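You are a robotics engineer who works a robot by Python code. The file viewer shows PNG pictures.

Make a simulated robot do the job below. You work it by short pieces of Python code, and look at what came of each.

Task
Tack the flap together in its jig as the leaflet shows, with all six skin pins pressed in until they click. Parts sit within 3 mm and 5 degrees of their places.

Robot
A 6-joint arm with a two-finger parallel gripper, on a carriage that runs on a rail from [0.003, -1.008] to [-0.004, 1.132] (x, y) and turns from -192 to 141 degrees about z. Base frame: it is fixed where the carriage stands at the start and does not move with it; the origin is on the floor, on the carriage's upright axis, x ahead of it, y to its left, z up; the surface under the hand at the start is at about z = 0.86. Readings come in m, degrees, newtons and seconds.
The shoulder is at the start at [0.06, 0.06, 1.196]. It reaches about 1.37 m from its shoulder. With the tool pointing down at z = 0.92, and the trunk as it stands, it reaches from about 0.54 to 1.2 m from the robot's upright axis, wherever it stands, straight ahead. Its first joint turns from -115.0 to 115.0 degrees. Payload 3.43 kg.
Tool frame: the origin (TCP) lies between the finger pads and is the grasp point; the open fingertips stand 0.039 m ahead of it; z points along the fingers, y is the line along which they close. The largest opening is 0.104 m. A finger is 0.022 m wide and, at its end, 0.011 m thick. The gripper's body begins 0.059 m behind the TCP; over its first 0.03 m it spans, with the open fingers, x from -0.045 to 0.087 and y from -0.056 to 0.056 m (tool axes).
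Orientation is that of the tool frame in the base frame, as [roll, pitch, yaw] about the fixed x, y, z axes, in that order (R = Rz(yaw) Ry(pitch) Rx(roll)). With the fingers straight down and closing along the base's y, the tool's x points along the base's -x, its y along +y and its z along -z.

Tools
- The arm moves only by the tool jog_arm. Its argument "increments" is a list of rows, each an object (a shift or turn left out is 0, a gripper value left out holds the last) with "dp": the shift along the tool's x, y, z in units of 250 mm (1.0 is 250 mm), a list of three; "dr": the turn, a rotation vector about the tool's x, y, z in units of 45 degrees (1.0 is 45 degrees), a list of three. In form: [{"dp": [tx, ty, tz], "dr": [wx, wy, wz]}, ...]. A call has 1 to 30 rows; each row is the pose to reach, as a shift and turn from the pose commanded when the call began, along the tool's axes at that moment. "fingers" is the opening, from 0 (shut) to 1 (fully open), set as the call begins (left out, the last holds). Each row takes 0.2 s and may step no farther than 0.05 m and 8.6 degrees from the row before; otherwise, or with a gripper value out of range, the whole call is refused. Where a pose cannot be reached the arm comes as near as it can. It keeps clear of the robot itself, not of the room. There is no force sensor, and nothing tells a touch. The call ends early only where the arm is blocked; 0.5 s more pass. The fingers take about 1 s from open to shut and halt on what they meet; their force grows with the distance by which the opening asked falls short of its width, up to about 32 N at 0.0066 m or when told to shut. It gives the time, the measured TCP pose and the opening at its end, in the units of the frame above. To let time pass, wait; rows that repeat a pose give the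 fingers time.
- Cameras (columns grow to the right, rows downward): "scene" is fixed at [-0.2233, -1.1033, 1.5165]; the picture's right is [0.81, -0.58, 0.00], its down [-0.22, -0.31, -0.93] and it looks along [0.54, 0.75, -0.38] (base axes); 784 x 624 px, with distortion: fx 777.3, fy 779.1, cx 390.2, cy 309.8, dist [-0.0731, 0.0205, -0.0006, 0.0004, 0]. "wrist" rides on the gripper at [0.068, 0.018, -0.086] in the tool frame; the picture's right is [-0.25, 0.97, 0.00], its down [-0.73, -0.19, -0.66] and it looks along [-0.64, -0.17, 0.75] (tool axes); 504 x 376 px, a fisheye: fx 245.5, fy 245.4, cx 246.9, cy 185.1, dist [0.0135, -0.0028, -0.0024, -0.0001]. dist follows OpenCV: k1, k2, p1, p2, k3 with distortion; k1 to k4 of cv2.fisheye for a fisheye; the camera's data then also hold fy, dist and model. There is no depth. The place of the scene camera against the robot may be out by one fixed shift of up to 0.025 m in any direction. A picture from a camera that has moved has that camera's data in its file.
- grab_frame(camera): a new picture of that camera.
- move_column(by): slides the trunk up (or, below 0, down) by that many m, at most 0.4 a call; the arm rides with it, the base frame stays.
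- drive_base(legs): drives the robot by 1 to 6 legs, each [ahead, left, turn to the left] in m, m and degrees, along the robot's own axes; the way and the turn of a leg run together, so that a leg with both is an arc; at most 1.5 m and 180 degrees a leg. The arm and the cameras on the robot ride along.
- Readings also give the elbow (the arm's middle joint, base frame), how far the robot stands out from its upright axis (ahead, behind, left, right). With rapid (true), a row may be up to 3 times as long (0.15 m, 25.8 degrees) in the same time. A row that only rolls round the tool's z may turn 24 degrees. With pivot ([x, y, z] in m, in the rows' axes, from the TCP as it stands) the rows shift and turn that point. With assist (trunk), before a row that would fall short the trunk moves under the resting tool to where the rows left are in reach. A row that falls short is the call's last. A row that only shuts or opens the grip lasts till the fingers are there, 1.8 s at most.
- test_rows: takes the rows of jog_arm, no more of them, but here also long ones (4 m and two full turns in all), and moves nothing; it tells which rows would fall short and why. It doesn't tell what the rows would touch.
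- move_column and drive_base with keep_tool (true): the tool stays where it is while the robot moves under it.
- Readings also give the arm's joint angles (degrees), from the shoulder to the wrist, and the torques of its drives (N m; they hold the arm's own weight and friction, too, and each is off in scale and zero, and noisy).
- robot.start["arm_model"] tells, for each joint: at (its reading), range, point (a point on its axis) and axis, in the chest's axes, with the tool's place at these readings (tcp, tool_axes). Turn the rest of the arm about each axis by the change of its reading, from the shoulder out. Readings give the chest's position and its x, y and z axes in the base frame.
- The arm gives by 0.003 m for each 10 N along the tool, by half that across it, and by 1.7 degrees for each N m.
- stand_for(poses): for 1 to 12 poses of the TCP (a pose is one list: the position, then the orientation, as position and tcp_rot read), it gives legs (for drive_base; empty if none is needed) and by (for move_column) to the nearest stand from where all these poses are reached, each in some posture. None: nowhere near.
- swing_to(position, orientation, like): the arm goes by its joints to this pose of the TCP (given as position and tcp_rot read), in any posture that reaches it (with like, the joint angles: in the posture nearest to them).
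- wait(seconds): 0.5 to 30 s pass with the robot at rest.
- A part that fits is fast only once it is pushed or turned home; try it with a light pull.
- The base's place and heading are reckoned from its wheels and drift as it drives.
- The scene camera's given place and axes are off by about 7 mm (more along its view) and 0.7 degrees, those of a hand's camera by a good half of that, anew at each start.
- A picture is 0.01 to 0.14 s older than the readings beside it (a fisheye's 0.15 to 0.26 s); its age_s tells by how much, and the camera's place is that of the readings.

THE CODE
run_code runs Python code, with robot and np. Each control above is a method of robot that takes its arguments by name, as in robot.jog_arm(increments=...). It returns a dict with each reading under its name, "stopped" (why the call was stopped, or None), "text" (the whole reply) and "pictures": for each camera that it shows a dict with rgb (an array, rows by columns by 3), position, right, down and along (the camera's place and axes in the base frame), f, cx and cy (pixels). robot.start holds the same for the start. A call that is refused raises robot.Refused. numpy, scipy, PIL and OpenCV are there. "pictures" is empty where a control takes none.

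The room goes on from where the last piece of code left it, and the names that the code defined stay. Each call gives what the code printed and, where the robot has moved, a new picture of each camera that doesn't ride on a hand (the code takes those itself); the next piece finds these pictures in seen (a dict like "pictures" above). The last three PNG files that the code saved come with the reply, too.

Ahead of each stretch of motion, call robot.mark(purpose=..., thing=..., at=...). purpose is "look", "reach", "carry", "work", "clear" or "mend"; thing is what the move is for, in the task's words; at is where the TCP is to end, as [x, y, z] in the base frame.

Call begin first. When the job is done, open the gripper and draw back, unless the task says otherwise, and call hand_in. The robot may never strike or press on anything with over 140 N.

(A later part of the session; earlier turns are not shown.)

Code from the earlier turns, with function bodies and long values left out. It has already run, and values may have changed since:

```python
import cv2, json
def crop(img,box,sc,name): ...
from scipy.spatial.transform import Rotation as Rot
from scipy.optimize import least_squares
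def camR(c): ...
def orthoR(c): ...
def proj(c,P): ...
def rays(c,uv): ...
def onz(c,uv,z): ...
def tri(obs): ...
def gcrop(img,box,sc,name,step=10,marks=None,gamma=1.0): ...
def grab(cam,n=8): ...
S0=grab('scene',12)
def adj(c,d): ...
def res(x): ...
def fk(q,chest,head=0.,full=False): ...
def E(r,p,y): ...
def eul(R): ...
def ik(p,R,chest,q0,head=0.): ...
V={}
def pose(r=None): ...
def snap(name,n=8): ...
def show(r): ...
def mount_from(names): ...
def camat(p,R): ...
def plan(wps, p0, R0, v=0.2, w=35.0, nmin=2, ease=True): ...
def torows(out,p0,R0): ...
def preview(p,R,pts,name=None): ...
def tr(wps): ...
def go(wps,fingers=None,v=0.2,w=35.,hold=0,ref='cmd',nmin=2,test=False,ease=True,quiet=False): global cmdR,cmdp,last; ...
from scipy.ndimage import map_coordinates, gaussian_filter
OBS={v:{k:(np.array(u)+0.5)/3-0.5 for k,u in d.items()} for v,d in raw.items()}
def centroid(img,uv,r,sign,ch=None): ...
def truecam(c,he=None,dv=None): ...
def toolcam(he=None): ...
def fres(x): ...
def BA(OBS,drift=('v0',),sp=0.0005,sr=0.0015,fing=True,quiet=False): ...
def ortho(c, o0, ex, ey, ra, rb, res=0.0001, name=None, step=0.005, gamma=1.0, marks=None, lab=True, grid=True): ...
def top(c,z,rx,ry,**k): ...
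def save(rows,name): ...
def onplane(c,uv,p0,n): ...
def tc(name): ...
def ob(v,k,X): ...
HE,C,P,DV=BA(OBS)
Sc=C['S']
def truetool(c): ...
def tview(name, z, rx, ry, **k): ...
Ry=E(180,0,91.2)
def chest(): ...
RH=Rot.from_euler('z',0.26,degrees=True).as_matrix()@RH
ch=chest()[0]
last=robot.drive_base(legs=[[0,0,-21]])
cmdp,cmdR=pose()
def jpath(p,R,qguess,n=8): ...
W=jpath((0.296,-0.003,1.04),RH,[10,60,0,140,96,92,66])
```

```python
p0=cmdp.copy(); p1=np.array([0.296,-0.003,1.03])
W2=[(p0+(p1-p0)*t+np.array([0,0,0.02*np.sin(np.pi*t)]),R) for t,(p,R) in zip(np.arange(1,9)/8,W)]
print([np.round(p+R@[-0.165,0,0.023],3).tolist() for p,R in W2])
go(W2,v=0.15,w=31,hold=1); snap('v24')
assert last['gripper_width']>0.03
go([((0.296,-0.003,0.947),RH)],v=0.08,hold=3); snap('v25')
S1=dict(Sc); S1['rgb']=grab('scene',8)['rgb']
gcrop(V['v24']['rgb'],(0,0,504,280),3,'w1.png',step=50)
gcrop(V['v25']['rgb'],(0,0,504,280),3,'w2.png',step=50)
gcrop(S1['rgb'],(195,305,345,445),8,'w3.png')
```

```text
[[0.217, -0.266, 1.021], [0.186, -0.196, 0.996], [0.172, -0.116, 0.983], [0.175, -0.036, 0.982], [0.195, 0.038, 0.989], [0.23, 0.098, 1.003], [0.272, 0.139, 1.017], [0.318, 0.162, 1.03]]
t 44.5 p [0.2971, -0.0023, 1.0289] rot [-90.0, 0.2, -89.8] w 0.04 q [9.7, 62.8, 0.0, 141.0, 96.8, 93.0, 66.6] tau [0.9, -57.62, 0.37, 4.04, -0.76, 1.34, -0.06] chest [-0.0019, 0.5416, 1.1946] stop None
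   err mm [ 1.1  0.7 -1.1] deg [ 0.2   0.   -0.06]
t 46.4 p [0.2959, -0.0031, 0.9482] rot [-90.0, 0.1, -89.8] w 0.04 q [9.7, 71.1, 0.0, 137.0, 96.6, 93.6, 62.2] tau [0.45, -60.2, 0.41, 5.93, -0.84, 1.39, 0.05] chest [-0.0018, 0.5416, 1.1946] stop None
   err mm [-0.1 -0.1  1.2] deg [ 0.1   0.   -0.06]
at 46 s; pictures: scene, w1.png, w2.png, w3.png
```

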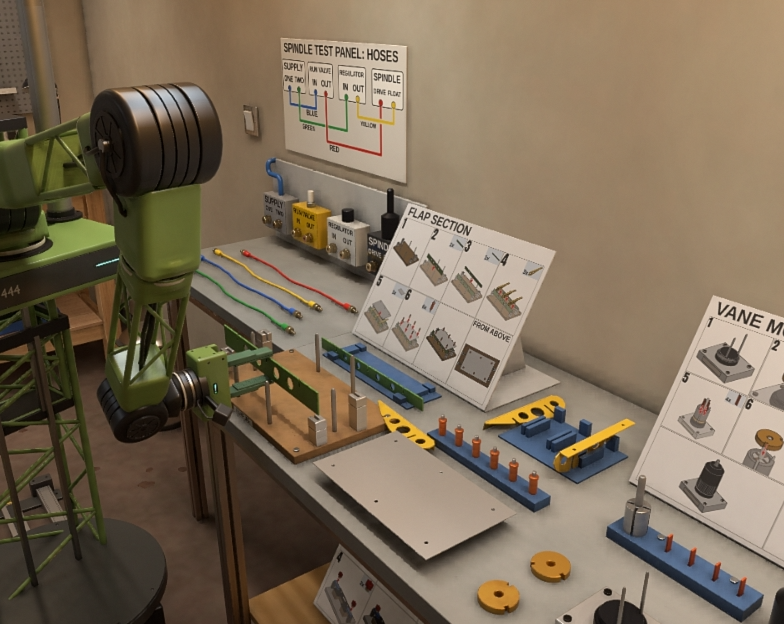

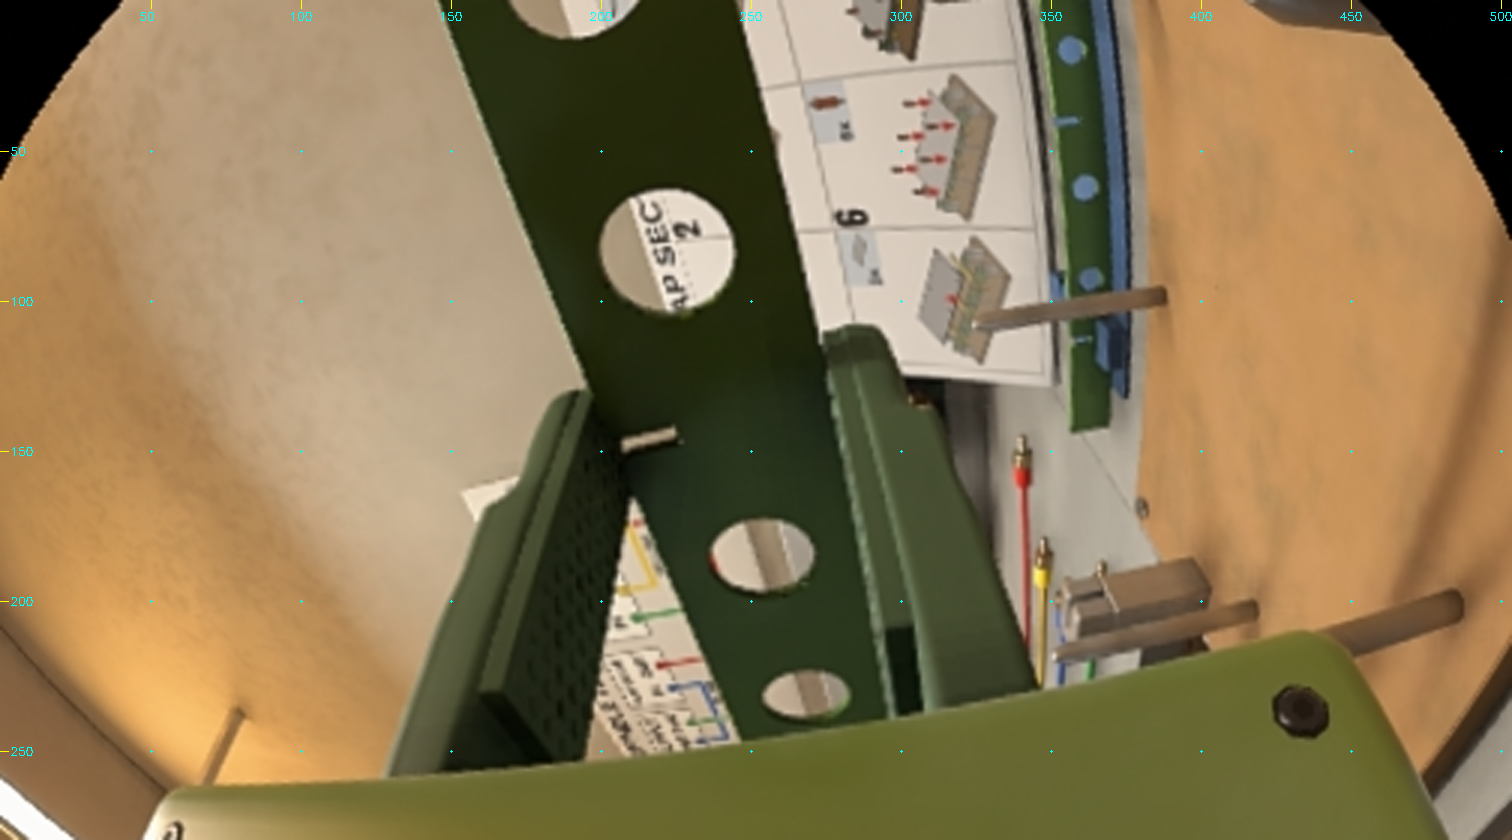

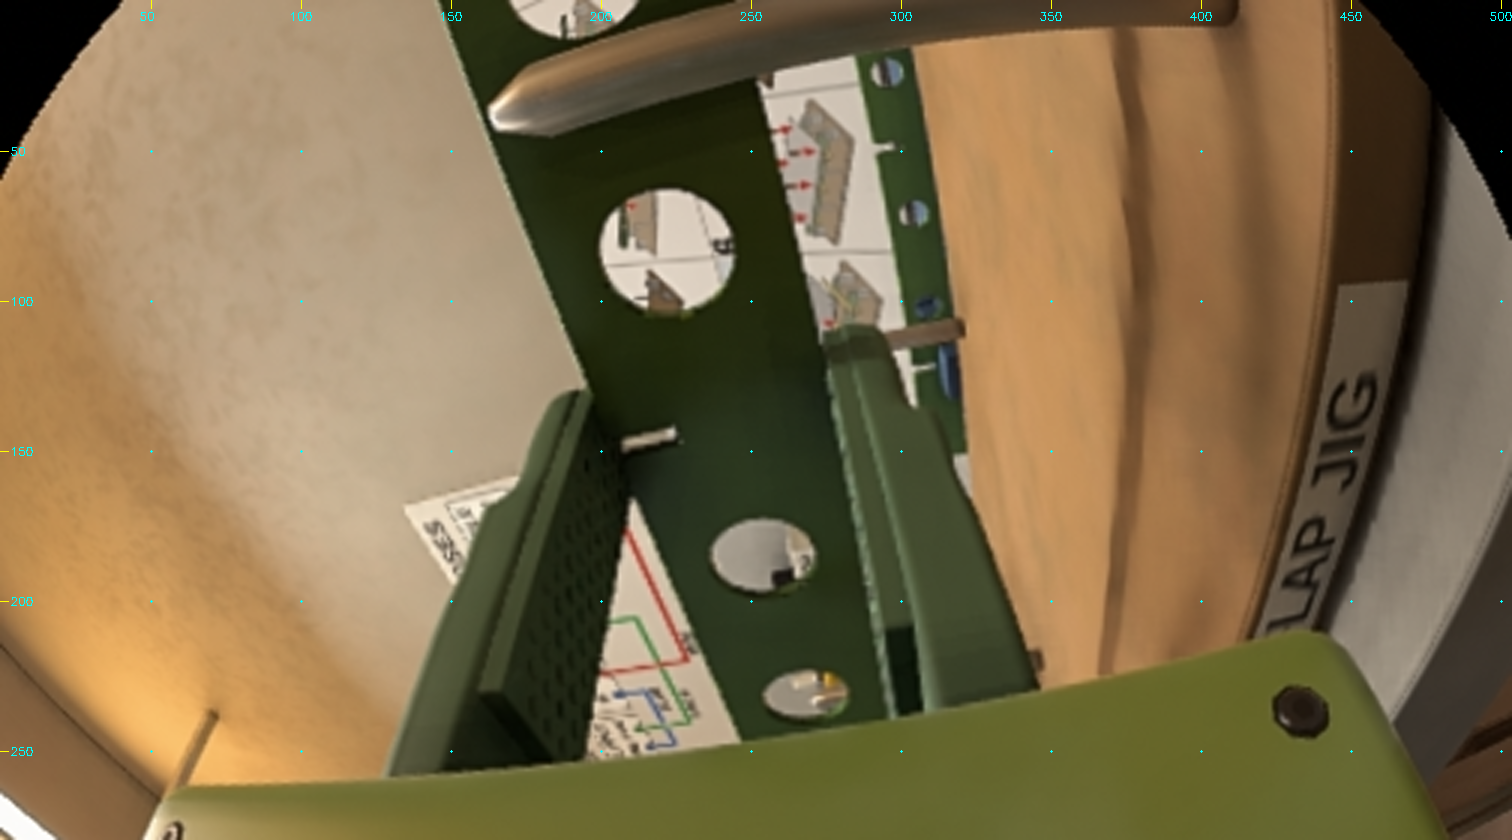

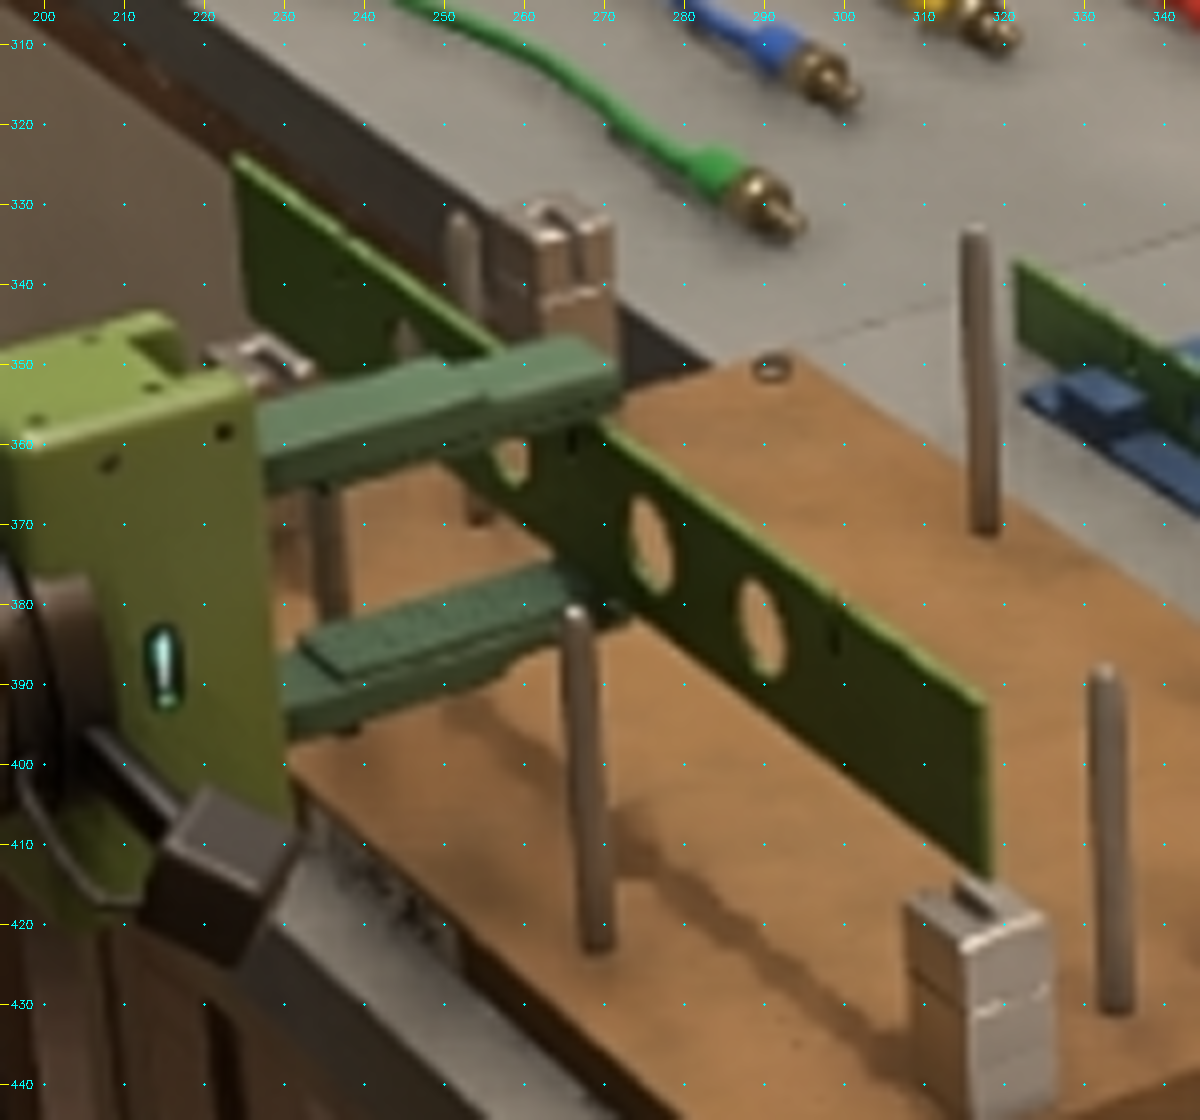

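```python
G=dict(xa=-0.0885,xb=0.1085,ya=-0.1755,yb=0.1755,rf=-0.0728,rb=0.0936,ys=-0.0046,d=0.0592,ye=-0.0082,e=0.1406,xm=0.0,r=0.0037,h=0.0775,
       s=0.0385,yi=0.1495,yo=0.1725,hw=0.0092,hf=0.0425,hr=0.058,sw=0.0028,yend=0.167)
TJ=np.array([0.3574,-0.003,0.872,0,0,np.radians(0.26)])
def T6(t,X): return np.atleast_2d(X)@Rot.from_rotvec(t[3:]).as_matrix().T+t[:3]
def rodxy(g): return dict(rodFLt=(g['rf'],g['ys']+g['d']),rodFRt=(g['rf'],g['ys']-g['d']),rodBLt=(g['rb'],g['ys']+g['d']),rodBRt=(g['rb'],g['ys']-g['d']),rodLt=(g['xm'],g['ye']+g['e']),rodRt=(g['xm'],g['ye']-g['e']))
def seg(a,b,n,m=0.15):
    a=np.array(a,float);b=np.array(b,float);t=np.linspace(m,1-m,n)[:,None]; d=(b-a)/np.linalg.norm(b-a)
    return a+(b-a)*t,np.tile(d,(n,1))
def jig_edges(g,camJ):
    L=[]
    c=[(g['xa'],g['ya'],0),(g['xb'],g['ya'],0),(g['xb'],g['yb'],0),(g['xa'],g['yb'],0)]
    for i in range(4): L.append(seg(c[i],c[(i+1)%4],30 if i%2 else 16,0.04))
    for x,y in rodxy(g).values():
        v=np.array([x,y])-camJ[:2]; D=np.linalg.norm(v); v/=D; n=np.array([-v[1],v[0]]); a=min(g['r']/D,0.9)
        for sg in(1,-1):
            q=np.array([x,y])+g['r']*(sg*n*np.sqrt(1-a*a)-v*a); L.append(seg((*q,0.002),(*q,0.068),10,0.03))
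    for x,h in((-g['s'],g['hf']),(g['s'],g['hr'])):
        for sy in(1,-1):
            yi,yo,yn=sy*g['yi'],sy*g['yo'],sy*g['yend']
            for sx in(1,-1):
                L.append(seg((x+sx*g['hw'],yi,h),(x+sx*g['hw'],yo,h),5)); L.append(seg((x+sx*g['sw'],yi,h),(x+sx*g['sw'],yn,h),4,0.2))
                L.append(seg((x+sx*g['sw'],yi,h),(x+sx*g['hw'],yi,h),1,0.5))
            L.append(seg((x-g['hw'],yo,h),(x+g['hw'],yo,h),4,0.2))
            # the two upright outline edges
            cs=np.array([(x+sx*g['hw'],yy) for sx in(1,-1) for yy in(yi,yo)]); v=cs.mean(0)-camJ[:2]
            ang=np.arctan2((cs-camJ[:2])@np.array([-v[1],v[0]]),(cs-camJ[:2])@v)
            for k in(ang.argmin(),ang.argmax()): L.append(seg((*cs[k],0.002),(*cs[k],h-0.002),4))
    return np.vstack([l[0] for l in L]),np.vstack([l[1] for l in L])
def tipz(w): return float(np.interp(w,[0,0.0224,0.044,0.07,0.104],[0.0215,0.025,0.0288,0.0335,0.039]))
def box(p,R,lo,hi): return (np.array(p,float),R,np.array(lo,float),np.array(hi,float))
def handboxes(p,R,w,m=0.002):
    z=tipz(w); B=[box(p,R,(-0.045,-0.058,-0.10),(0.0245,0.058,-0.0575))]
    for s in(1,-1): B.append(box(p,R,(-0.011-m,min(s*(w/2-m),s*(w/2+0.0135+m)),-0.06),(0.011+m,max(s*(w/2-m),s*(w/2+0.0135+m)),z+m)))
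    return B
def hidden(cp,X,boxes):
    h=np.zeros(len(X),bool)
    for p,R,lo,hi in boxes:
        o=(cp-p)@R; d=(X-cp)@R; d=np.where(np.abs(d)<1e-9,1e-9,d)
        t1=(lo-o)/d; t2=(hi-o)/d; tn=np.minimum(t1,t2).max(1); tf=np.maximum(t1,t2).min(1)
        h|=(tn<tf)&(tf>0)&(tn<1)
    return h
def jigboxes(g=None,tj=None):
    g=g or G; tj=TJ if tj is None else tj; p=tj[:3];R=Rot.from_rotvec(tj[3:]).as_matrix(); B=[];m=0.0012
    for x,h in((-g['s'],g['hf']),(g['s'],g['hr'])):
        for sy in(1,-1): B.append(box(p,R,(x-g['hw']+m,min(sy*g['yi'],sy*g['yo'])+m,0),(x+g['hw']-m,max(sy*g['yi'],sy*g['yo'])-m,h-m)))
    for x,y in rodxy(g).values(): B.append(box(p,R,(x-0.0022,y-0.0022,0),(x+0.0022,y+0.0022,0.074)))
    return B
BODYLINE=np.polyfit([70,150,250,350,435],[262,257,247,230,210],2)
def measure(c,X,Tn,boxes,rng=2.5,thr=6.,minlen=0.15):
    u=proj(c,X); u2=proj(c,X+Tn*1e-4); t=u2-u; ln=np.linalg.norm(t,axis=1); t/=np.maximum(ln,1e-12)[:,None]; n=np.stack([-t[:,1],t[:,0]],1)
    H,Wd=c['rgb'].shape[:2]
    ok=(u[:,0]>rng+2)&(u[:,0]<Wd-rng-3)&(u[:,1]>rng+2)&(u[:,1]<H-rng-3)&~hidden(c['position'],X,boxes)
    ok&=ln/1e-4*np.linalg.norm(X-c['position'],axis=1)/c['f']>minlen
    if c['model']=='fisheye':
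        ok&=(np.hypot(u[:,0]-c['cx'],u[:,1]-c['cy'])<272)&((u[:,1]<np.polyval(BODYLINE,u[:,0])-4)|(u[:,0]<45)|(u[:,0]>465))
    if '_f' not in c or c['_f'][0] is not c['rgb']:
        from scipy.ndimage import spline_filter
        c['_f']=(c['rgb'],[spline_filter(gaussian_filter(c['rgb'][...,k].astype(float),0.5),3) for k in range(3)])
    s=np.arange(-rng-0.5,rng+0.51,0.125); idx=np.where(ok)[0]
    if len(idx)==0: return idx,np.zeros((0,2)),np.zeros((0,2))
    pr=0
    for a in(-0.8,0,0.8):
        Q=u[idx,None]+a*t[idx,None]+s[None,:,None]*n[idx,None]
        pr=pr+np.stack([map_coordinates(f,[Q[...,1],Q[...,0]],order=3,prefilter=False,mode='nearest') for f in c['_f'][1]],-1)/3
    g=np.linalg.norm(pr[:,8:]-pr[:,:-8],axis=-1); ss=s[4:-4]
    k=(g*np.exp(-0.5*(ss/(rng*1.0))**2)).argmax(1)
    for it in range(8):
        kk=np.clip(k,1,len(ss)-2); r=np.arange(len(k)); k=kk+np.argmax(np.stack([g[r,kk-1],g[r,kk],g[r,kk+1]],1),1)-1
    good=(k>0)&(k<len(ss)-1)&(g[np.arange(len(k)),k]>thr)
    return idx[good],(u[idx]+ss[k][:,None]*n[idx])[good],n[idx][good]
def rob(e,c=1.5): return np.sign(e)*np.sqrt(c*c*np.log1p((e/c)**2))
def drawfit(c,X,idx,uo,sc=3,boxx=None,gamma=1.0):
    im=cv2.resize(c['rgb'],None,fx=sc,fy=sc,interpolation=cv2.INTER_CUBIC)
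    if gamma!=1: im=(255*(im/255.)**gamma).astype(np.uint8)
    for u,v in zip(proj(c,X[idx]),uo):
        e=np.linalg.norm(u-v); cv2.circle(im,tuple(np.round((u+0.5)*sc-0.5).astype(int).tolist()),2 if sc>2 else 1,(0,255,255) if e<0.7 else (255,0,255),-1)
    if boxx: im=im[boxx[1]*sc:boxx[3]*sc,boxx[0]*sc:boxx[2]*sc]
    return im
HELD={'v24':[((-0.167,-0.022,0.020),(0.167,0.022,0.026))],'v25':[((-0.167,-0.022,0.020),(0.167,0.022,0.026))]}
RIBBOX=[box((0.45,-0.185,0.87),np.eye(3),(-0.025,-0.1,-0.005),(0.025,0.1,0.008)),box((0.354,-0.36,0.881),np.eye(3),(-0.081,-0.138,-0.002),(0.081,0.138,0.002))]
def occl(v,c):
    B=jigboxes()+RIBBOX
    if c['model']=='fisheye':
        p,R=truetool(c); B=B+handboxes(p,R,V[v]['gw'])[1:]+[box(p,R,lo,hi) for lo,hi in HELD.get(v,[])]
    return B
def toJ(X,tj=None):
    tj=TJ if tj is None else tj; return (np.array(X)-tj[:3])@Rot.from_rotvec(tj[3:]).as_matrix()
def jigw(g,tj,c):
    X,Tn=jig_edges(g,toJ(c['position'],tj)); return T6(tj,X),Tn@Rot.from_rotvec(tj[3:]).as_matrix().T
def getcam(v,d,he=None): return adj(S0,d) if v=='S' else truecam(V[v],he,d)
def locate(v,d0=None,sp=0.002,sr=0.004,rngs=(5,3,2,1.5),extra=None,boxes=None):
    d=np.zeros(6) if d0 is None else d0.copy()
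    for rng in rngs:
        c=getcam(v,d); X,Tn=jigw(G,TJ,c); B=occl(v,c)+(boxes or [])
        if extra is not None: X=np.vstack([X,extra[0]]);Tn=np.vstack([Tn,extra[1]])
        idx,uo,n=measure(c,X,Tn,B,rng)
        sg=max(0.3,rng/5)
        f=lambda x:np.r_[rob(((proj(getcam(v,x),X[idx])-uo)*n).sum(1)/sg),x[:3]/sp,x[3:]/sr]
        o=least_squares(f,d,x_scale=1e-3); d=o.x
    c=getcam(v,d); e=((proj(c,X[idx])-uo)*n).sum(1); sd=np.sqrt(np.diag(np.linalg.inv(o.jac.T@o.jac)))
    print(v,'n',len(idx),'inl',int((abs(e)<0.7).sum()),'med',round(float(np.median(abs(e))),2),'d',np.round(d[:3]*1e3,2),np.round(np.degrees(d[3:]),2),'sd',np.round(sd[:3]*1e3,2),np.round(np.degrees(sd[3:]),2))
    C[v]=c; DV[v]=d; return drawfit(c,X,idx,uo,1 if False else 2,(0,0,504,280) if v!='S' else (180,300,420,480))
ims=[locate(v,DV.get(v)) for v in('v6','v7','v8','v9','v14','v15','v24','v25')]
save([ims[0:2],ims[2:4]],'w1.png'); save([ims[4:6],ims[6:8]],'w2.png')
```

```text
v6 n 304 inl 284 med 0.25 d [ 0.8   1.81 -1.37] [-0.38  0.19 -0.35] sd [0.51 0.45 0.44] [0.07 0.09 0.02]
v7 n 224 inl 193 med 0.3 d [ 1.02  0.37 -1.63] [-0.17  0.34 -0.4 ] sd [0.2  0.23 0.2 ] [0.06 0.06 0.02]
v8 n 119 inl 108 med 0.25 d [1.47 1.18 0.07] [-0.21  0.27 -0.17] sd [0.45 0.44 0.23] [0.11 0.11 0.07]
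v9 n 91 inl 80 med 0.19 d [-0.6  -1.78 -2.83] [ 0.13 -0.5  -0.4 ] sd [0.37 0.51 0.54] [0.1  0.1  0.05]
v14 n 102 inl 85 med 0.28 d [ 0.09  1.94 -4.73] [-0.51 -0.43 -0.3 ] sd [0.5  0.23 0.26] [0.07 0.11 0.04]
v15 n 75 inl 71 med 0.23 d [-1.48 -1.06 -3.25] [-0.01 -0.71 -0.24] sd [0.38 0.22 0.18] [0.09 0.1  0.04]
v24 n 90 inl 69 med 0.25 d [-1.72 -2.96 -4.13] [ 0.18 -0.31  0.27] sd [0.31 0.43 0.61] [0.08 0.11 0.07]
v25 n 24 inl 24 med 0.13 d [ 2.58 -1.22 -1.31] [0.16 0.47 0.28] sd [0.61 0.13 0.81] [0.1  0.14 0.09]
at 46 s; pictures: none, as the robot has not moved
```

```python
import os
print(os.getcwd(), [(f,os.path.getmtime(f)) for f in os.listdir('.') if f.endswith('png')][:9])
for v in('v5','v0','S'): locate(v,DV.get(v),sp=0.02 if v!='v5' else 0.003,sr=0.02 if v!='v5' else 0.006,rngs=(3,2,1.5))
GK=list(G)
def jointfit(views,stale=(),rng=1.5,fitHE=True):
    global G,TJ,HE
    ms={}
    for v in views:
        c=C[v]; X,Tn=jigw(G,TJ,c); ms[v]=measure(c,X,Tn,occl(v,c),rng)
    ng=len(GK); g0=np.array([G[k] for k in GK]); HE0=HE.copy()
    def un(x): return dict(zip(GK,x[:ng])),x[ng:ng+6],x[ng+6:ng+12],x[ng+12:].reshape(-1,6)
    def f(x):
        g,tj,he,D=un(x); r=[(x[:ng]-g0)/0.002,fres(np.r_[he,-0.0285,0.9435]),[(g['yend']-0.167)/0.0002,(g['yi']+g['yo']-0.322)/0.0003]]
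        for v,d in zip(views,D):
            c=getcam(v,d,he); X,_=jigw(g,tj,c); idx,uo,n=ms[v]
            r.append(rob(((proj(c,X[idx])-uo)*n).sum(1)/0.35))
            for k,xy in rodxy(g).items():
                if k in OBS.get(v,{}): r.append(rob((proj(c,T6(tj,[*xy,g['h']]))[0]-OBS[v][k])/0.3))
            sp,sr=(0.02,0.02) if v in('S','v0') else ((0.002,0.003) if v in stale else (0.001,0.002))
            r+=[d[:3]/sp,d[3:]/sr]
        return np.concatenate(r)
    o=least_squares(f,np.r_[g0,TJ,HE,np.concatenate([DV[v] for v in views])],x_scale=1e-3,max_nfev=25)
    G,TJ,HE,D=un(o.x); TJ=TJ.copy(); HE=HE.copy()
    for v,d in zip(views,D):
        DV[v]=d.copy(); rgb=C[v]['rgb']; C[v]=getcam(v,d); print(v,np.round(d[:3]*1e3,2),np.round(np.degrees(d[3:]),2))
    print('cost',o.cost,{k:round(G[k]*1e3,2) for k in G}); print('TJ',TJ[:3],np.degrees(TJ[3:]),'HE',HE[:3]*1e3,np.degrees(HE[3:]))
vs=['v0','S','v5','v6','v7','v8','v9','v14','v15','v24','v25']
jointfit(vs,stale=vs[:-2]); jointfit(vs,stale=vs[:-2])
ims=[]
for v in('v7','v8','v24','v25'):
    c=C[v]; X,Tn=jigw(G,TJ,c); idx,uo,n=measure(c,X,Tn,occl(v,c),1.5); ims.append(drawfit(c,X,idx,uo,2,(100,0,504,280)))
save([ims[:2],ims[2:]],'fit.png')
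```

```text
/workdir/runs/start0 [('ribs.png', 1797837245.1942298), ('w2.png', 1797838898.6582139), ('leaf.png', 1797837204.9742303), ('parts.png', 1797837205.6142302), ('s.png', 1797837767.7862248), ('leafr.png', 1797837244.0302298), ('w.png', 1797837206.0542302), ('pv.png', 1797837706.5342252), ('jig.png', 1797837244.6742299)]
v5 n 258 inl 237 med 0.22 d [ 3.09  2.8  -2.3 ] [-0.31 -0.08  0.42] sd [1.18 0.89 0.9 ] [0.09 0.14 0.04]
v0 n 227 inl 211 med 0.14 d [ 5.17 -2.25  0.94] [-0.1   0.81 -0.14] sd [1.1  1.24 0.46] [0.13 0.13 0.03]
S n 303 inl 264 med 0.23 d [14.57 11.42  1.86] [ 0.67 -0.14 -0.46] sd [0.91 0.61 1.14] [0.03 0.06 0.03]
v0 [-0.95  0.57  2.87] [-0.33  0.04 -0.05]
S [6.1  7.33 5.24] [ 0.61 -0.4  -0.58]
v5 [1.95 1.95 1.49] [-0.13 -0.09  0.64]
v6 [-0.44 -0.11  3.11] [ 0.    0.15 -0.06]
v7 [-0.07  0.19  2.48] [ 0.09  0.33 -0.09]
v8 [1.17 1.25 2.89] [ 0.    0.21 -0.13]
v9 [-0.   -0.7  -0.72] [ 0.05 -0.43 -0.26]
v14 [ 0.84  1.56 -0.49] [-0.09 -0.15 -0.14]
v15 [ 0.02 -0.29  0.62] [ 0.08 -0.19 -0.16]
v24 [-1.11 -0.87 -1.42] [-0.06 -0.09  0.08]
v25 [ 0.23 -0.12 -0.94] [0.01 0.15 0.05]
cost 445.3267213636775 {'xa': np.float64(-90.06), 'xb': np.float64(110.0), 'ya': np.float64(-175.61), 'yb': np.float64(176.86), 'rf': np.float64(-72.96), 'rb': np.float64(94.19), 'ys': np.float64(-3.88), 'd': np.float64(59.27), 'ye': np.float64(-7.97), 'e': np.float64(140.45), 'xm': np.float64(0.6), 'r': np.float64(3.93), 'h': np.float64(78.94), 's': np.float64(38.57), 'yi': np.float64(149.15), 'yo': np.float64(172.6), 'hw': np.float64(9.35), 'hf': np.float64(43.45), 'hr': np.float64(59.33), 'sw': np.float64(2.65), 'yend': np.float64(167.0)}
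TJ [ 0.3573 -0.0028  0.8726] [ 0.07   -0.1523  0.239 ] HE [-4.7109  1.3304 -1.6379] [-0.2093 -0.2073 -0.3419]
v0 [-3.02  1.01  2.24] [-0.4  -0.21 -0.06]
S [4.98 6.57 6.66] [ 0.54 -0.46 -0.57]
v5 [1.79 1.84 1.9 ] [-0.11 -0.06  0.63]
v6 [-0.38 -0.36  3.3 ] [ 0.03  0.17 -0.06]
v7 [-0.17  0.08  2.59] [ 0.11  0.34 -0.06]
v8 [0.47 1.32 2.27] [-0.08 -0.05 -0.09]
v9 [ 0.63 -0.5  -0.67] [ 0.06 -0.34 -0.26]
v14 [ 0.9   1.5  -0.14] [-0.06 -0.12 -0.13]
v15 [ 0.3  -0.37  0.98] [ 0.1  -0.1  -0.18]
v24 [-0.8  -0.64 -1.43] [-0.11 -0.08  0.07]
v25 [-0.09 -0.26 -1.15] [0.03 0.13 0.03]
cost 470.30295395797697 {'xa': np.float64(-90.57), 'xb': np.float64(110.12), 'ya': np.float64(-175.64), 'yb': np.float64(177.03), 'rf': np.float64(-73.02), 'rb': np.float64(94.21), 'ys': np.float64(-3.88), 'd': np.float64(59.3), 'ye': np.float64(-7.96), 'e': np.float64(140.41), 'xm': np.float64(0.62), 'r': np.float64(3.93), 'h': np.float64(78.96), 's': np.float64(38.54), 'yi': np.float64(149.17), 'yo': np.float64(172.61), 'hw': np.float64(9.39), 'hf': np.float64(43.27), 'hr': np.float64(59.43), 'sw': np.float64(2.64), 'yend': np.float64(167.0)}
TJ [ 0.3574 -0.0029  0.8724] [ 0.0155 -0.1476  0.2599] HE [-4.6553  1.2296 -1.649 ] [-0.2223 -0.2225 -0.4015]
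at 46 s; pictures: fit.png
```

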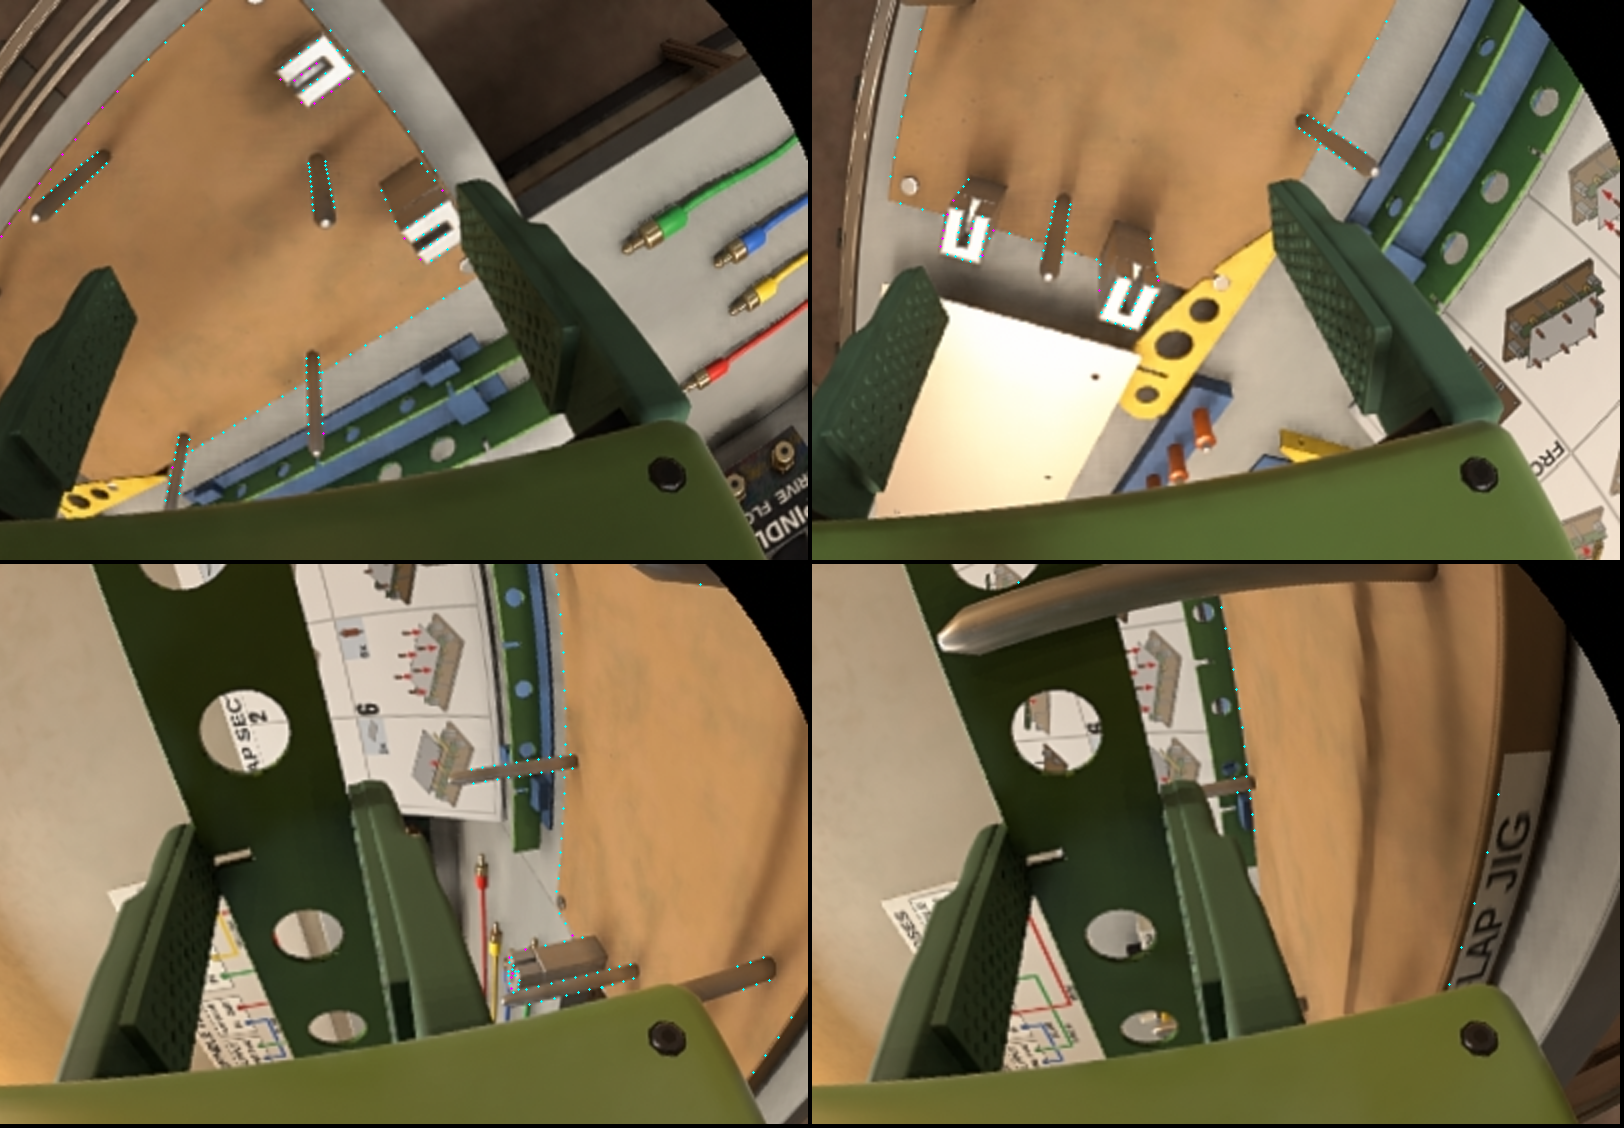

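```python
Sc=C['S']; SCd=DV['S']
c=C['v25']; X,Tn=jigw(G,TJ,c); u=proj(c,X)
k=(u[:,0]>0)&(u[:,0]<504)&(u[:,1]>0)&(u[:,1]<280)
tipu=proj(c,T6(TJ,[*rodxy(G)['rodFRt'],G['h']]))
gcrop(c['rgb'],(150,0,500,130),4,'w1.png',step=10,marks=np.vstack([u[k],tipu]),gamma=0.7)
def circ(cen,e1,e2,r,n):
    a=np.arange(n)*2*np.pi/n; e1=np.array(e1,float);e2=np.array(e2,float)
    return np.array(cen)+r*(np.cos(a)[:,None]*e1+np.sin(a)[:,None]*e2),-np.sin(a)[:,None]*e1+np.cos(a)[:,None]*e2
def spar_edges(camL,Hs=0.04,rh=0.0104,t=0.0015):
    # spar frame: x across, y along, z up, origin at the middle of the bottom edge; outline edges as seen from camL
    sx=np.sign(camL[0]); L=[]
    L.append(seg((-sx*t if camL[2]>Hs else sx*t,-0.165,Hs),(-sx*t if camL[2]>Hs else sx*t,0.165,Hs),60,0.01))
    L.append(seg((sx*t if camL[2]>0 else -sx*t,-0.165,0),(sx*t if camL[2]>0 else -sx*t,0.165,0),60,0.01))
    for sy in(1,-1):
        f=-sx if sy*camL[1]>0.165 else sx; L.append(seg((f*t,sy*0.165,0),(f*t,sy*0.165,Hs),10,0.08))
    for y in(-0.0783,-0.0323,0.0323,0.0783):
        X,Tn=circ((0,y,Hs/2),(0,1,0),(0,0,1),rh,16); out=X-np.array([0,y,Hs/2]); near=((camL-X)*out).sum(1)>0
        X[:,0]=np.where(near,sx*t,-sx*t); L.append((X,Tn))
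    return np.vstack([l[0] for l in L]),np.vstack([l[1] for l in L])
def fitpart(edgefn,p0,R0,cams,sp=0.003,sr=0.01,rngs=(4,2.5,1.5),thr=6.,draw=None,quiet=False):
    # cams: list of (camera, occluding boxes); returns the part's pose
    d=np.zeros(6)
    for rng in rngs:
        R=Rot.from_rotvec(d[3:]).as_matrix()@R0; p=p0+d[:3]; ms=[]
        for c,B in cams:
            X,Tn=edgefn((c['position']-p)@R); idx,uo,n=measure(c,X@R.T+p,Tn@R.T,B,rng,thr); ms.append((c,X[idx],uo,n))
        sg=max(0.3,rng/5)
        def f(x):
            R=Rot.from_rotvec(x[3:]).as_matrix()@R0
            return np.concatenate([rob(((proj(c,X@R.T+p0+x[:3])-uo)*n).sum(1)/sg) for c,X,uo,n in ms if len(X)]+[x[:3]/sp,x[3:]/sr])
        o=least_squares(f,d,x_scale=1e-3); d=o.x
    R=Rot.from_rotvec(d[3:]).as_matrix()@R0; p=p0+d[:3]; sd=np.sqrt(np.diag(np.linalg.inv(o.jac.T@o.jac)))
    es=[abs(((proj(c,X@R.T+p)-uo)*n).sum(1)) for c,X,uo,n in ms if len(X)]
    if not quiet: print('fit n',[len(e) for e in es],'inl',[int((e<0.7).sum()) for e in es],'med',[round(float(np.median(e)),2) for e in es],'d',np.round(d[:3]*1e3,2),np.round(np.degrees(d[3:]),2),'sd',np.round(sd[:3]*1e3,2),np.round(np.degrees(sd[3:]),2))
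    if draw is not None:
        for (c,X,uo,n),(sc,bx) in zip(ms,draw): DR.append(drawfit(c,X@R.T+p,np.arange(len(X)),uo,sc,bx,0.7))
    return p,R
DR=[]
# spar in the tool frame
Rst=np.array([[0,0,1],[-1,0,0],[0,-1,0]],float).T; pst=np.array([0.0002,0.02,0.023])
for v in('v24','v25'):
    t=toolcam(); t['rgb']=V[v]['rgb']
    ps,Rs=fitpart(spar_edges,pst,Rst,[(t,handboxes(np.zeros(3),np.eye(3),0.04,0.001)[1:])],draw=[(2,(100,0,350,260))] if v=='v25' else None)
p,R=truetool(C['v25']); pw,Rw=p+R@ps,R@Rs
ends=lambda p,R,H=0:toJ(np.array([[0,0.165,H],[0,0,H],[0,-0.165,H]])@R.T+p)*1000
print('wrist ends (jig mm)\n',ends(pw,Rw))
S1c=dict(Sc); S1c['rgb']=S1['rgb']
p2,R2=fitpart(spar_edges,pw,Rw,[(S1c,handboxes(p,R,0.04)+jigboxes())],sp=0.0015,sr=0.005,rngs=(2,1.5),draw=[(4,(200,310,340,430))])
print('scene ends\n',ends(p2,R2)); save(DR,'w2.png')
```

```text
fit n [88] inl [73] med [0.2] d [-0.59 -0.35  0.9 ] [-0.3  -0.64 -0.11] sd [0.07 0.04 0.2 ] [0.36 0.1  0.04]
fit n [85] inl [70] med [0.18] d [-0.57 -0.38  0.82] [-0.45 -0.68 -0.11] sd [0.06 0.04 0.2 ] [0.36 0.1  0.04]
wrist ends (jig mm)
 [[ -38.2731  164.7012   54.0881]
 [ -36.4326   -0.2882   53.7652]
 [ -34.592  -165.2776   53.4424]]
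fit n [126] inl [117] med [0.12] d [-1.8   1.31 -1.45] [ 0.12 -0.43 -0.5 ] sd [0.58 1.18 0.64] [0.08 0.22 0.06]
scene ends
 [[ -38.6473  166.0312   52.967 ]
 [ -38.2332    1.033    52.3175]
 [ -37.8192 -163.9652   51.6681]]
at 46 s; pictures: w1.png, w2.png
```

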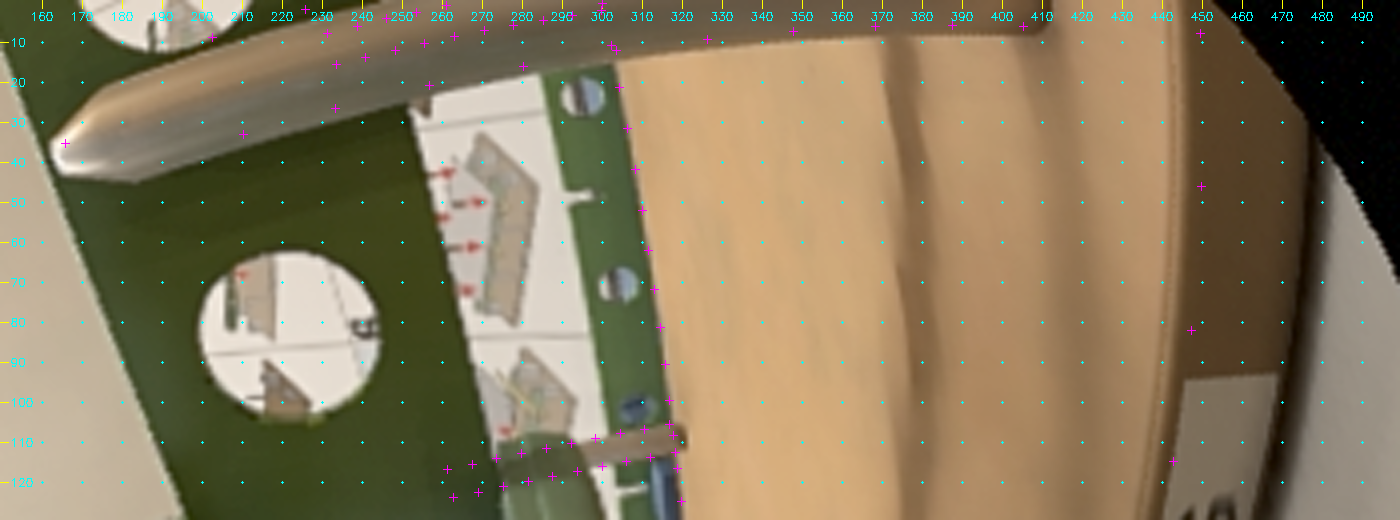

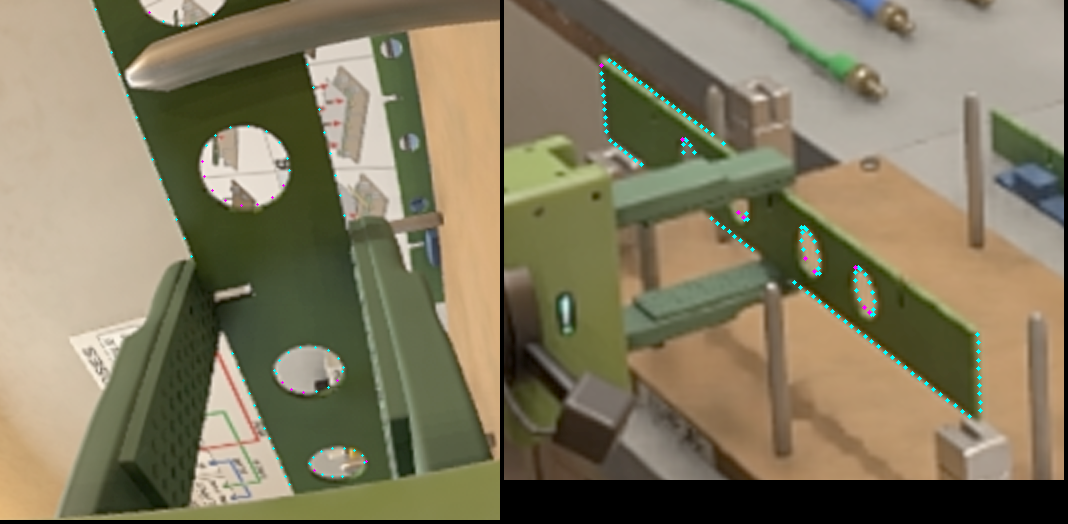

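```python
G['xa']=-0.0893
im=locate('v25',np.zeros(6),sp=0.0015,sr=0.002,rngs=(8,6,4,2.5,2))
c=C['v25']; X,Tn=jigw(G,TJ,c); u=proj(c,X); k=(u[:,0]>0)&(u[:,0]<504)&(u[:,1]>0)&(u[:,1]<280)
tipu=proj(c,T6(TJ,[*rodxy(G)['rodFRt'],G['h']]))
gcrop(c['rgb'],(150,0,500,260),4,'w1.png',step=10,marks=np.vstack([u[k],tipu]),gamma=0.7)
p,R=truetool(C['v25']); print(toJ(p),eul(R))
print('fit in hand\n',ends(p+R@ps,R@Rs)); print('nominal in hand\n',ends(p+R@pst,R@Rst))
p0,R0=pose(); print('reading\n',ends(p0+R0@pst,R0@Rst))
t=toolcam(); t['rgb']=V['v23']['rgb']; fitpart(spar_edges,pst,Rst,[(t,handboxes(np.zeros(3),np.eye(3),0.04,0.001)[1:])]);
save([tview(v,0.0215,(-0.09,0.07),(-0.03,0.03),res=0.00016,gamma=0.6) for v in('v23','v24','v25')],'w3.png')
```

```text
v25 n 31 inl 31 med 0.13 d [ 1.14 -1.29 -0.86] [0.1  0.24 0.24] sd [0.42 0.1  0.53] [0.07 0.09 0.08]
[-0.0591 -0.0014  0.0737] [-90.2824   0.2982 -89.573 ]
fit in hand
 [[ -37.9006  164.0801   54.4289]
 [ -35.4472   -0.9008   53.9123]
 [ -32.9938 -165.8818   53.3956]]
nominal in hand
 [[ -36.747   163.5279   54.348 ]
 [ -36.2681   -1.4694   53.5318]
 [ -35.7892 -166.4667   52.7155]]
reading
 [[ -38.2228  164.8697   56.146 ]
 [ -38.396    -0.13     55.9021]
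 [ -38.5692 -165.1297   55.6582]]
fit n [80] inl [75] med [0.2] d [-0.43 -0.43  0.48] [ 0.06 -0.5  -0.04] sd [0.06 0.04 0.22] [0.36 0.1  0.04]
at 46 s; pictures: w1.png, w3.png
```

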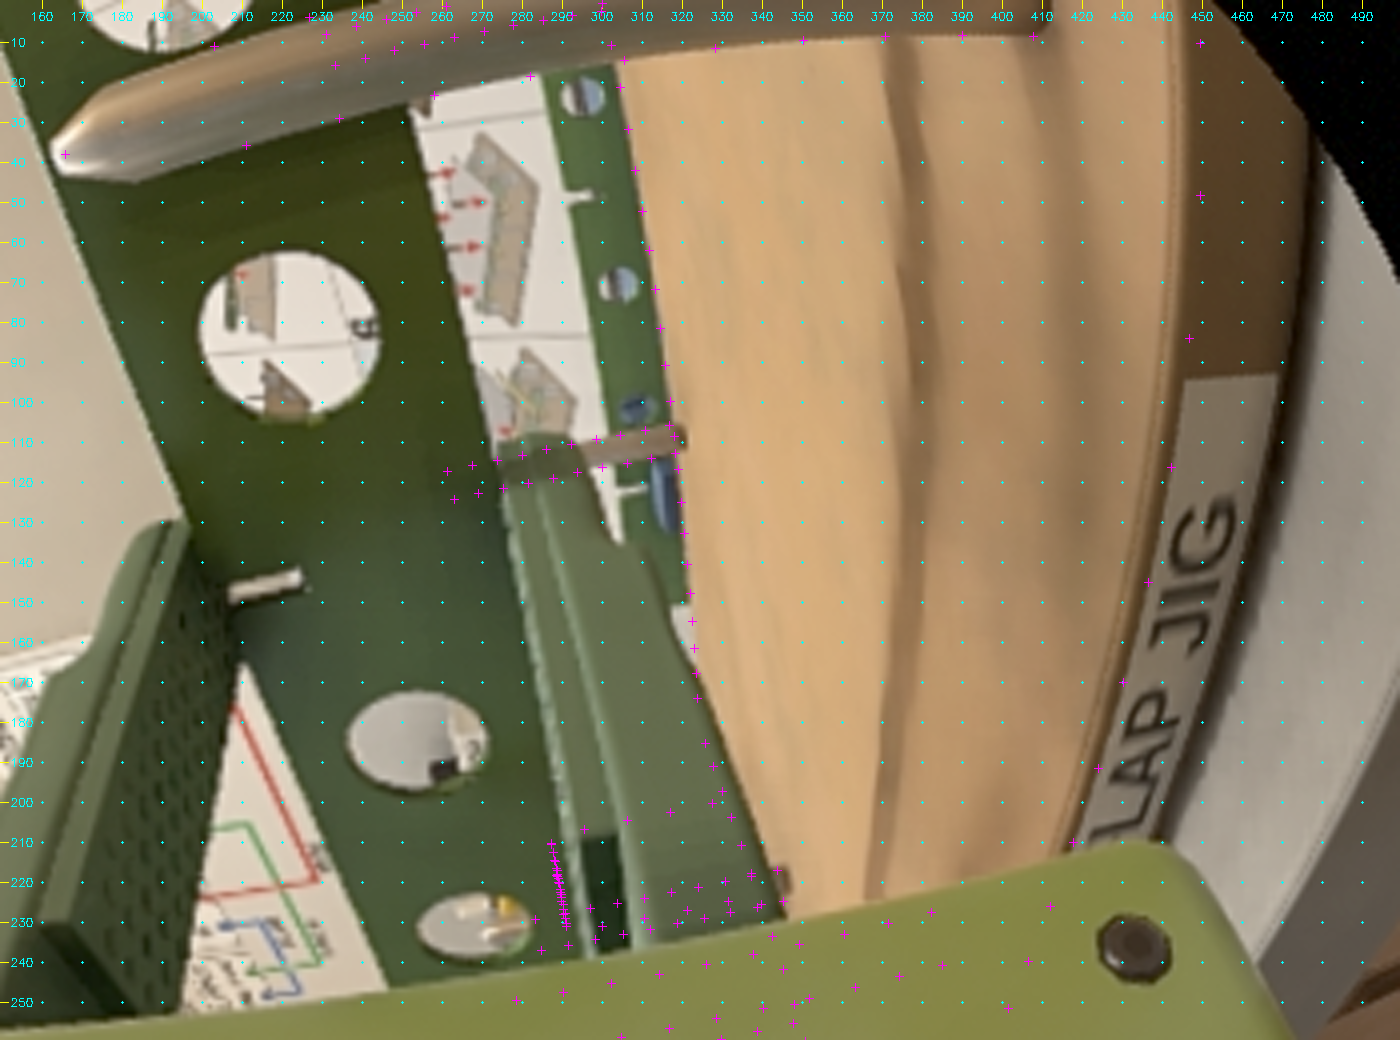

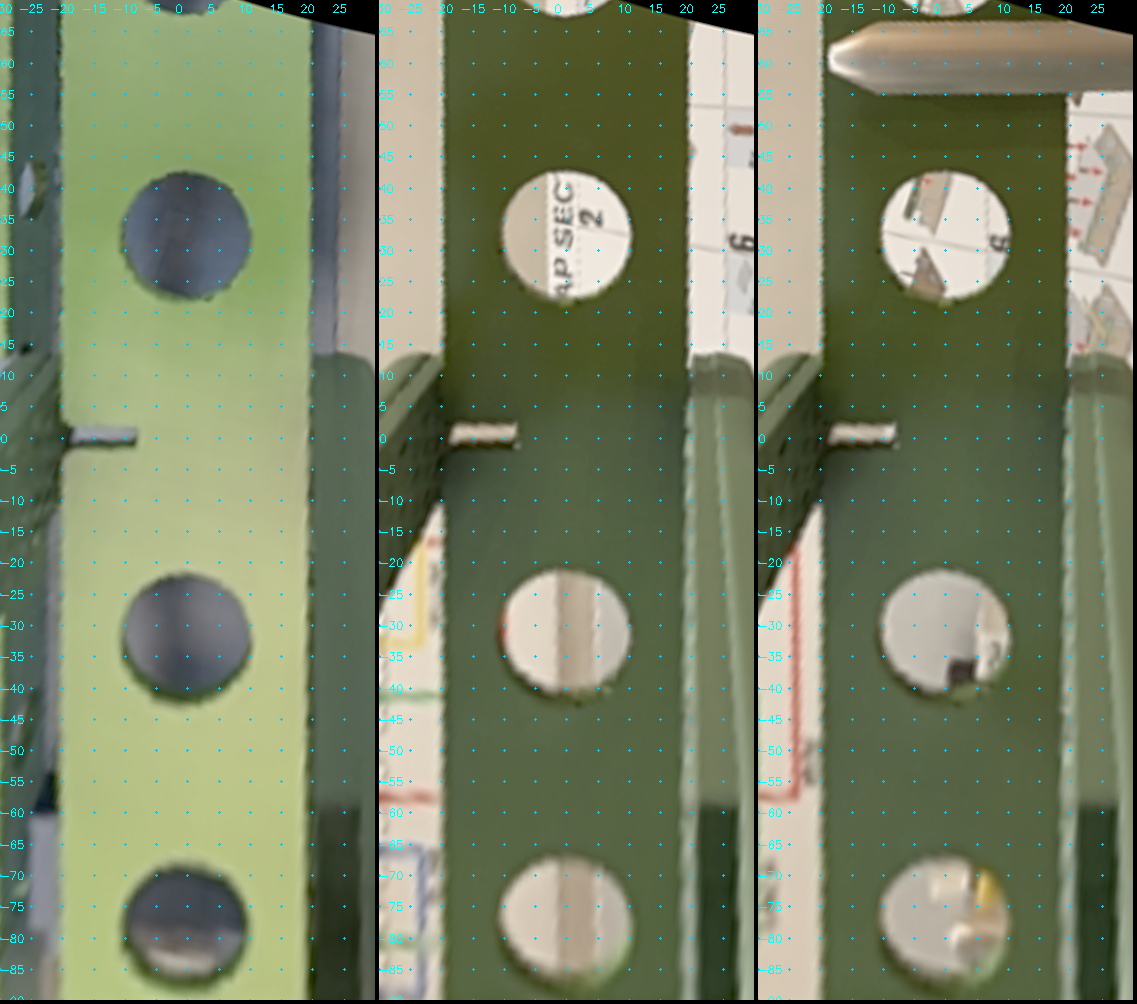

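```python
def jigw_nofront(c):
    X,Tn=jigw(G,TJ,c); J=toJ(X); k=~((J[:,0]<G['xa']+1e-4)&(abs(J[:,2])<1e-4)); return X[k],Tn[k]
def jointloc(v,scene,edgefn,pst,Rst,sp=0.001,sr=0.002,hp=0.0004,hr=0.003,rngs=(5,3,2,1.5),pts={},sboxes=[],wboxes=[],usewrist=False,d0=None):
    x=np.zeros(12) if d0 is None else np.r_[d0,np.zeros(6)]
    def st(x):
        c=getcam(v,x[:6]); p,R=truetool(c); return c,p,R,p+R@(pst+x[6:9]),R@Rot.from_rotvec(x[9:]).as_matrix()@Rst
    for rng in rngs:
        c,p,R,pp,RR=st(x); X,Tn=jigw_nofront(c); idx,uo,n=measure(c,X,Tn,occl(v,c)+wboxes,rng); X=X[idx]
        ms=[]
        if scene is not None:
            Y,Ty=edgefn((scene['position']-pp)@RR); i2,uo2,n2=measure(scene,Y@RR.T+pp,Ty@RR.T,handboxes(p,R,V[v]['gw'])+jigboxes()+sboxes,min(rng,2)); ms.append((0,Y[i2],uo2,n2))
        if usewrist:
            Y,Ty=edgefn((c['position']-pp)@RR); i2,uo2,n2=measure(c,Y@RR.T+pp,Ty@RR.T,handboxes(p,R,V[v]['gw'],0.001)[1:],min(rng,3)); ms.append((1,Y[i2],uo2,n2))
        sg=max(0.35,rng/5)
        def f(x):
            c,p,R,pp,RR=st(x)
            r=[rob(((proj(c,X)-uo)*n).sum(1)/sg),x[:3]/sp,x[3:6]/sr,x[6:9]/hp,x[9:]/hr]
            for w,Y,uo2,n2 in ms:
                if len(Y): r.append(rob(((proj(c if w else scene,Y@RR.T+pp)-uo2)*n2).sum(1)/(0.6 if w else 0.4)))
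            for k,uv in pts.items(): r.append((proj(c,T6(TJ,[*rodxy(G)[k],G['h']]))[0]-uv)/0.8)
            return np.concatenate(r)
        o=least_squares(f,x,x_scale=1e-3); x=o.x
    c,p,R,pp,RR=st(x); C[v]=c; DV[v]=x[:6]
    e=abs(((proj(c,X)-uo)*n).sum(1))
    print(v,'jig n',len(e),'inl',(e<0.7).sum(),[len(m[1]) for m in ms],'cam d',np.round(x[:3]*1e3,2),np.round(np.degrees(x[3:6]),2),'in hand',np.round(x[6:9]*1e3,2),np.round(np.degrees(x[9:]),2),'cost',round(o.cost,1))
    return pp,RR
pp,RR=jointloc('v25',S1c,spar_edges,pst,Rst,pts={'rodFRt':np.array([164,38.5])}); print(ends(pp,RR))
pp,RR=jointloc('v25',None,spar_edges,pst,Rst,pts={'rodFRt':np.array([164,38.5])}); print(ends(pp,RR))
```

```text
v25 jig n 28 inl 28 [151] cam d [-1.1  -1.31 -2.39] [ 0.07 -0.16  0.15] in hand [-0.58 -0.3  -0.64] [0.29 0.01 0.07] cost 95.7
[[ -39.1929  163.9014   53.9852]
 [ -39.0338   -1.0959   53.0505]
 [ -38.8748 -166.0931   52.1157]]
v25 jig n 28 inl 28 [] cam d [-0.14 -1.34 -2.01] [ 0.11 -0.03  0.19] in hand [0. 0. 0.] [0. 0. 0.] cost 9.8
[[ -37.8325  163.3812   53.7533]
 [ -37.4931   -1.6163   52.911 ]
 [ -37.1537 -166.6138   52.0687]]
at 46 s; pictures: none, as the robot has not moved
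```

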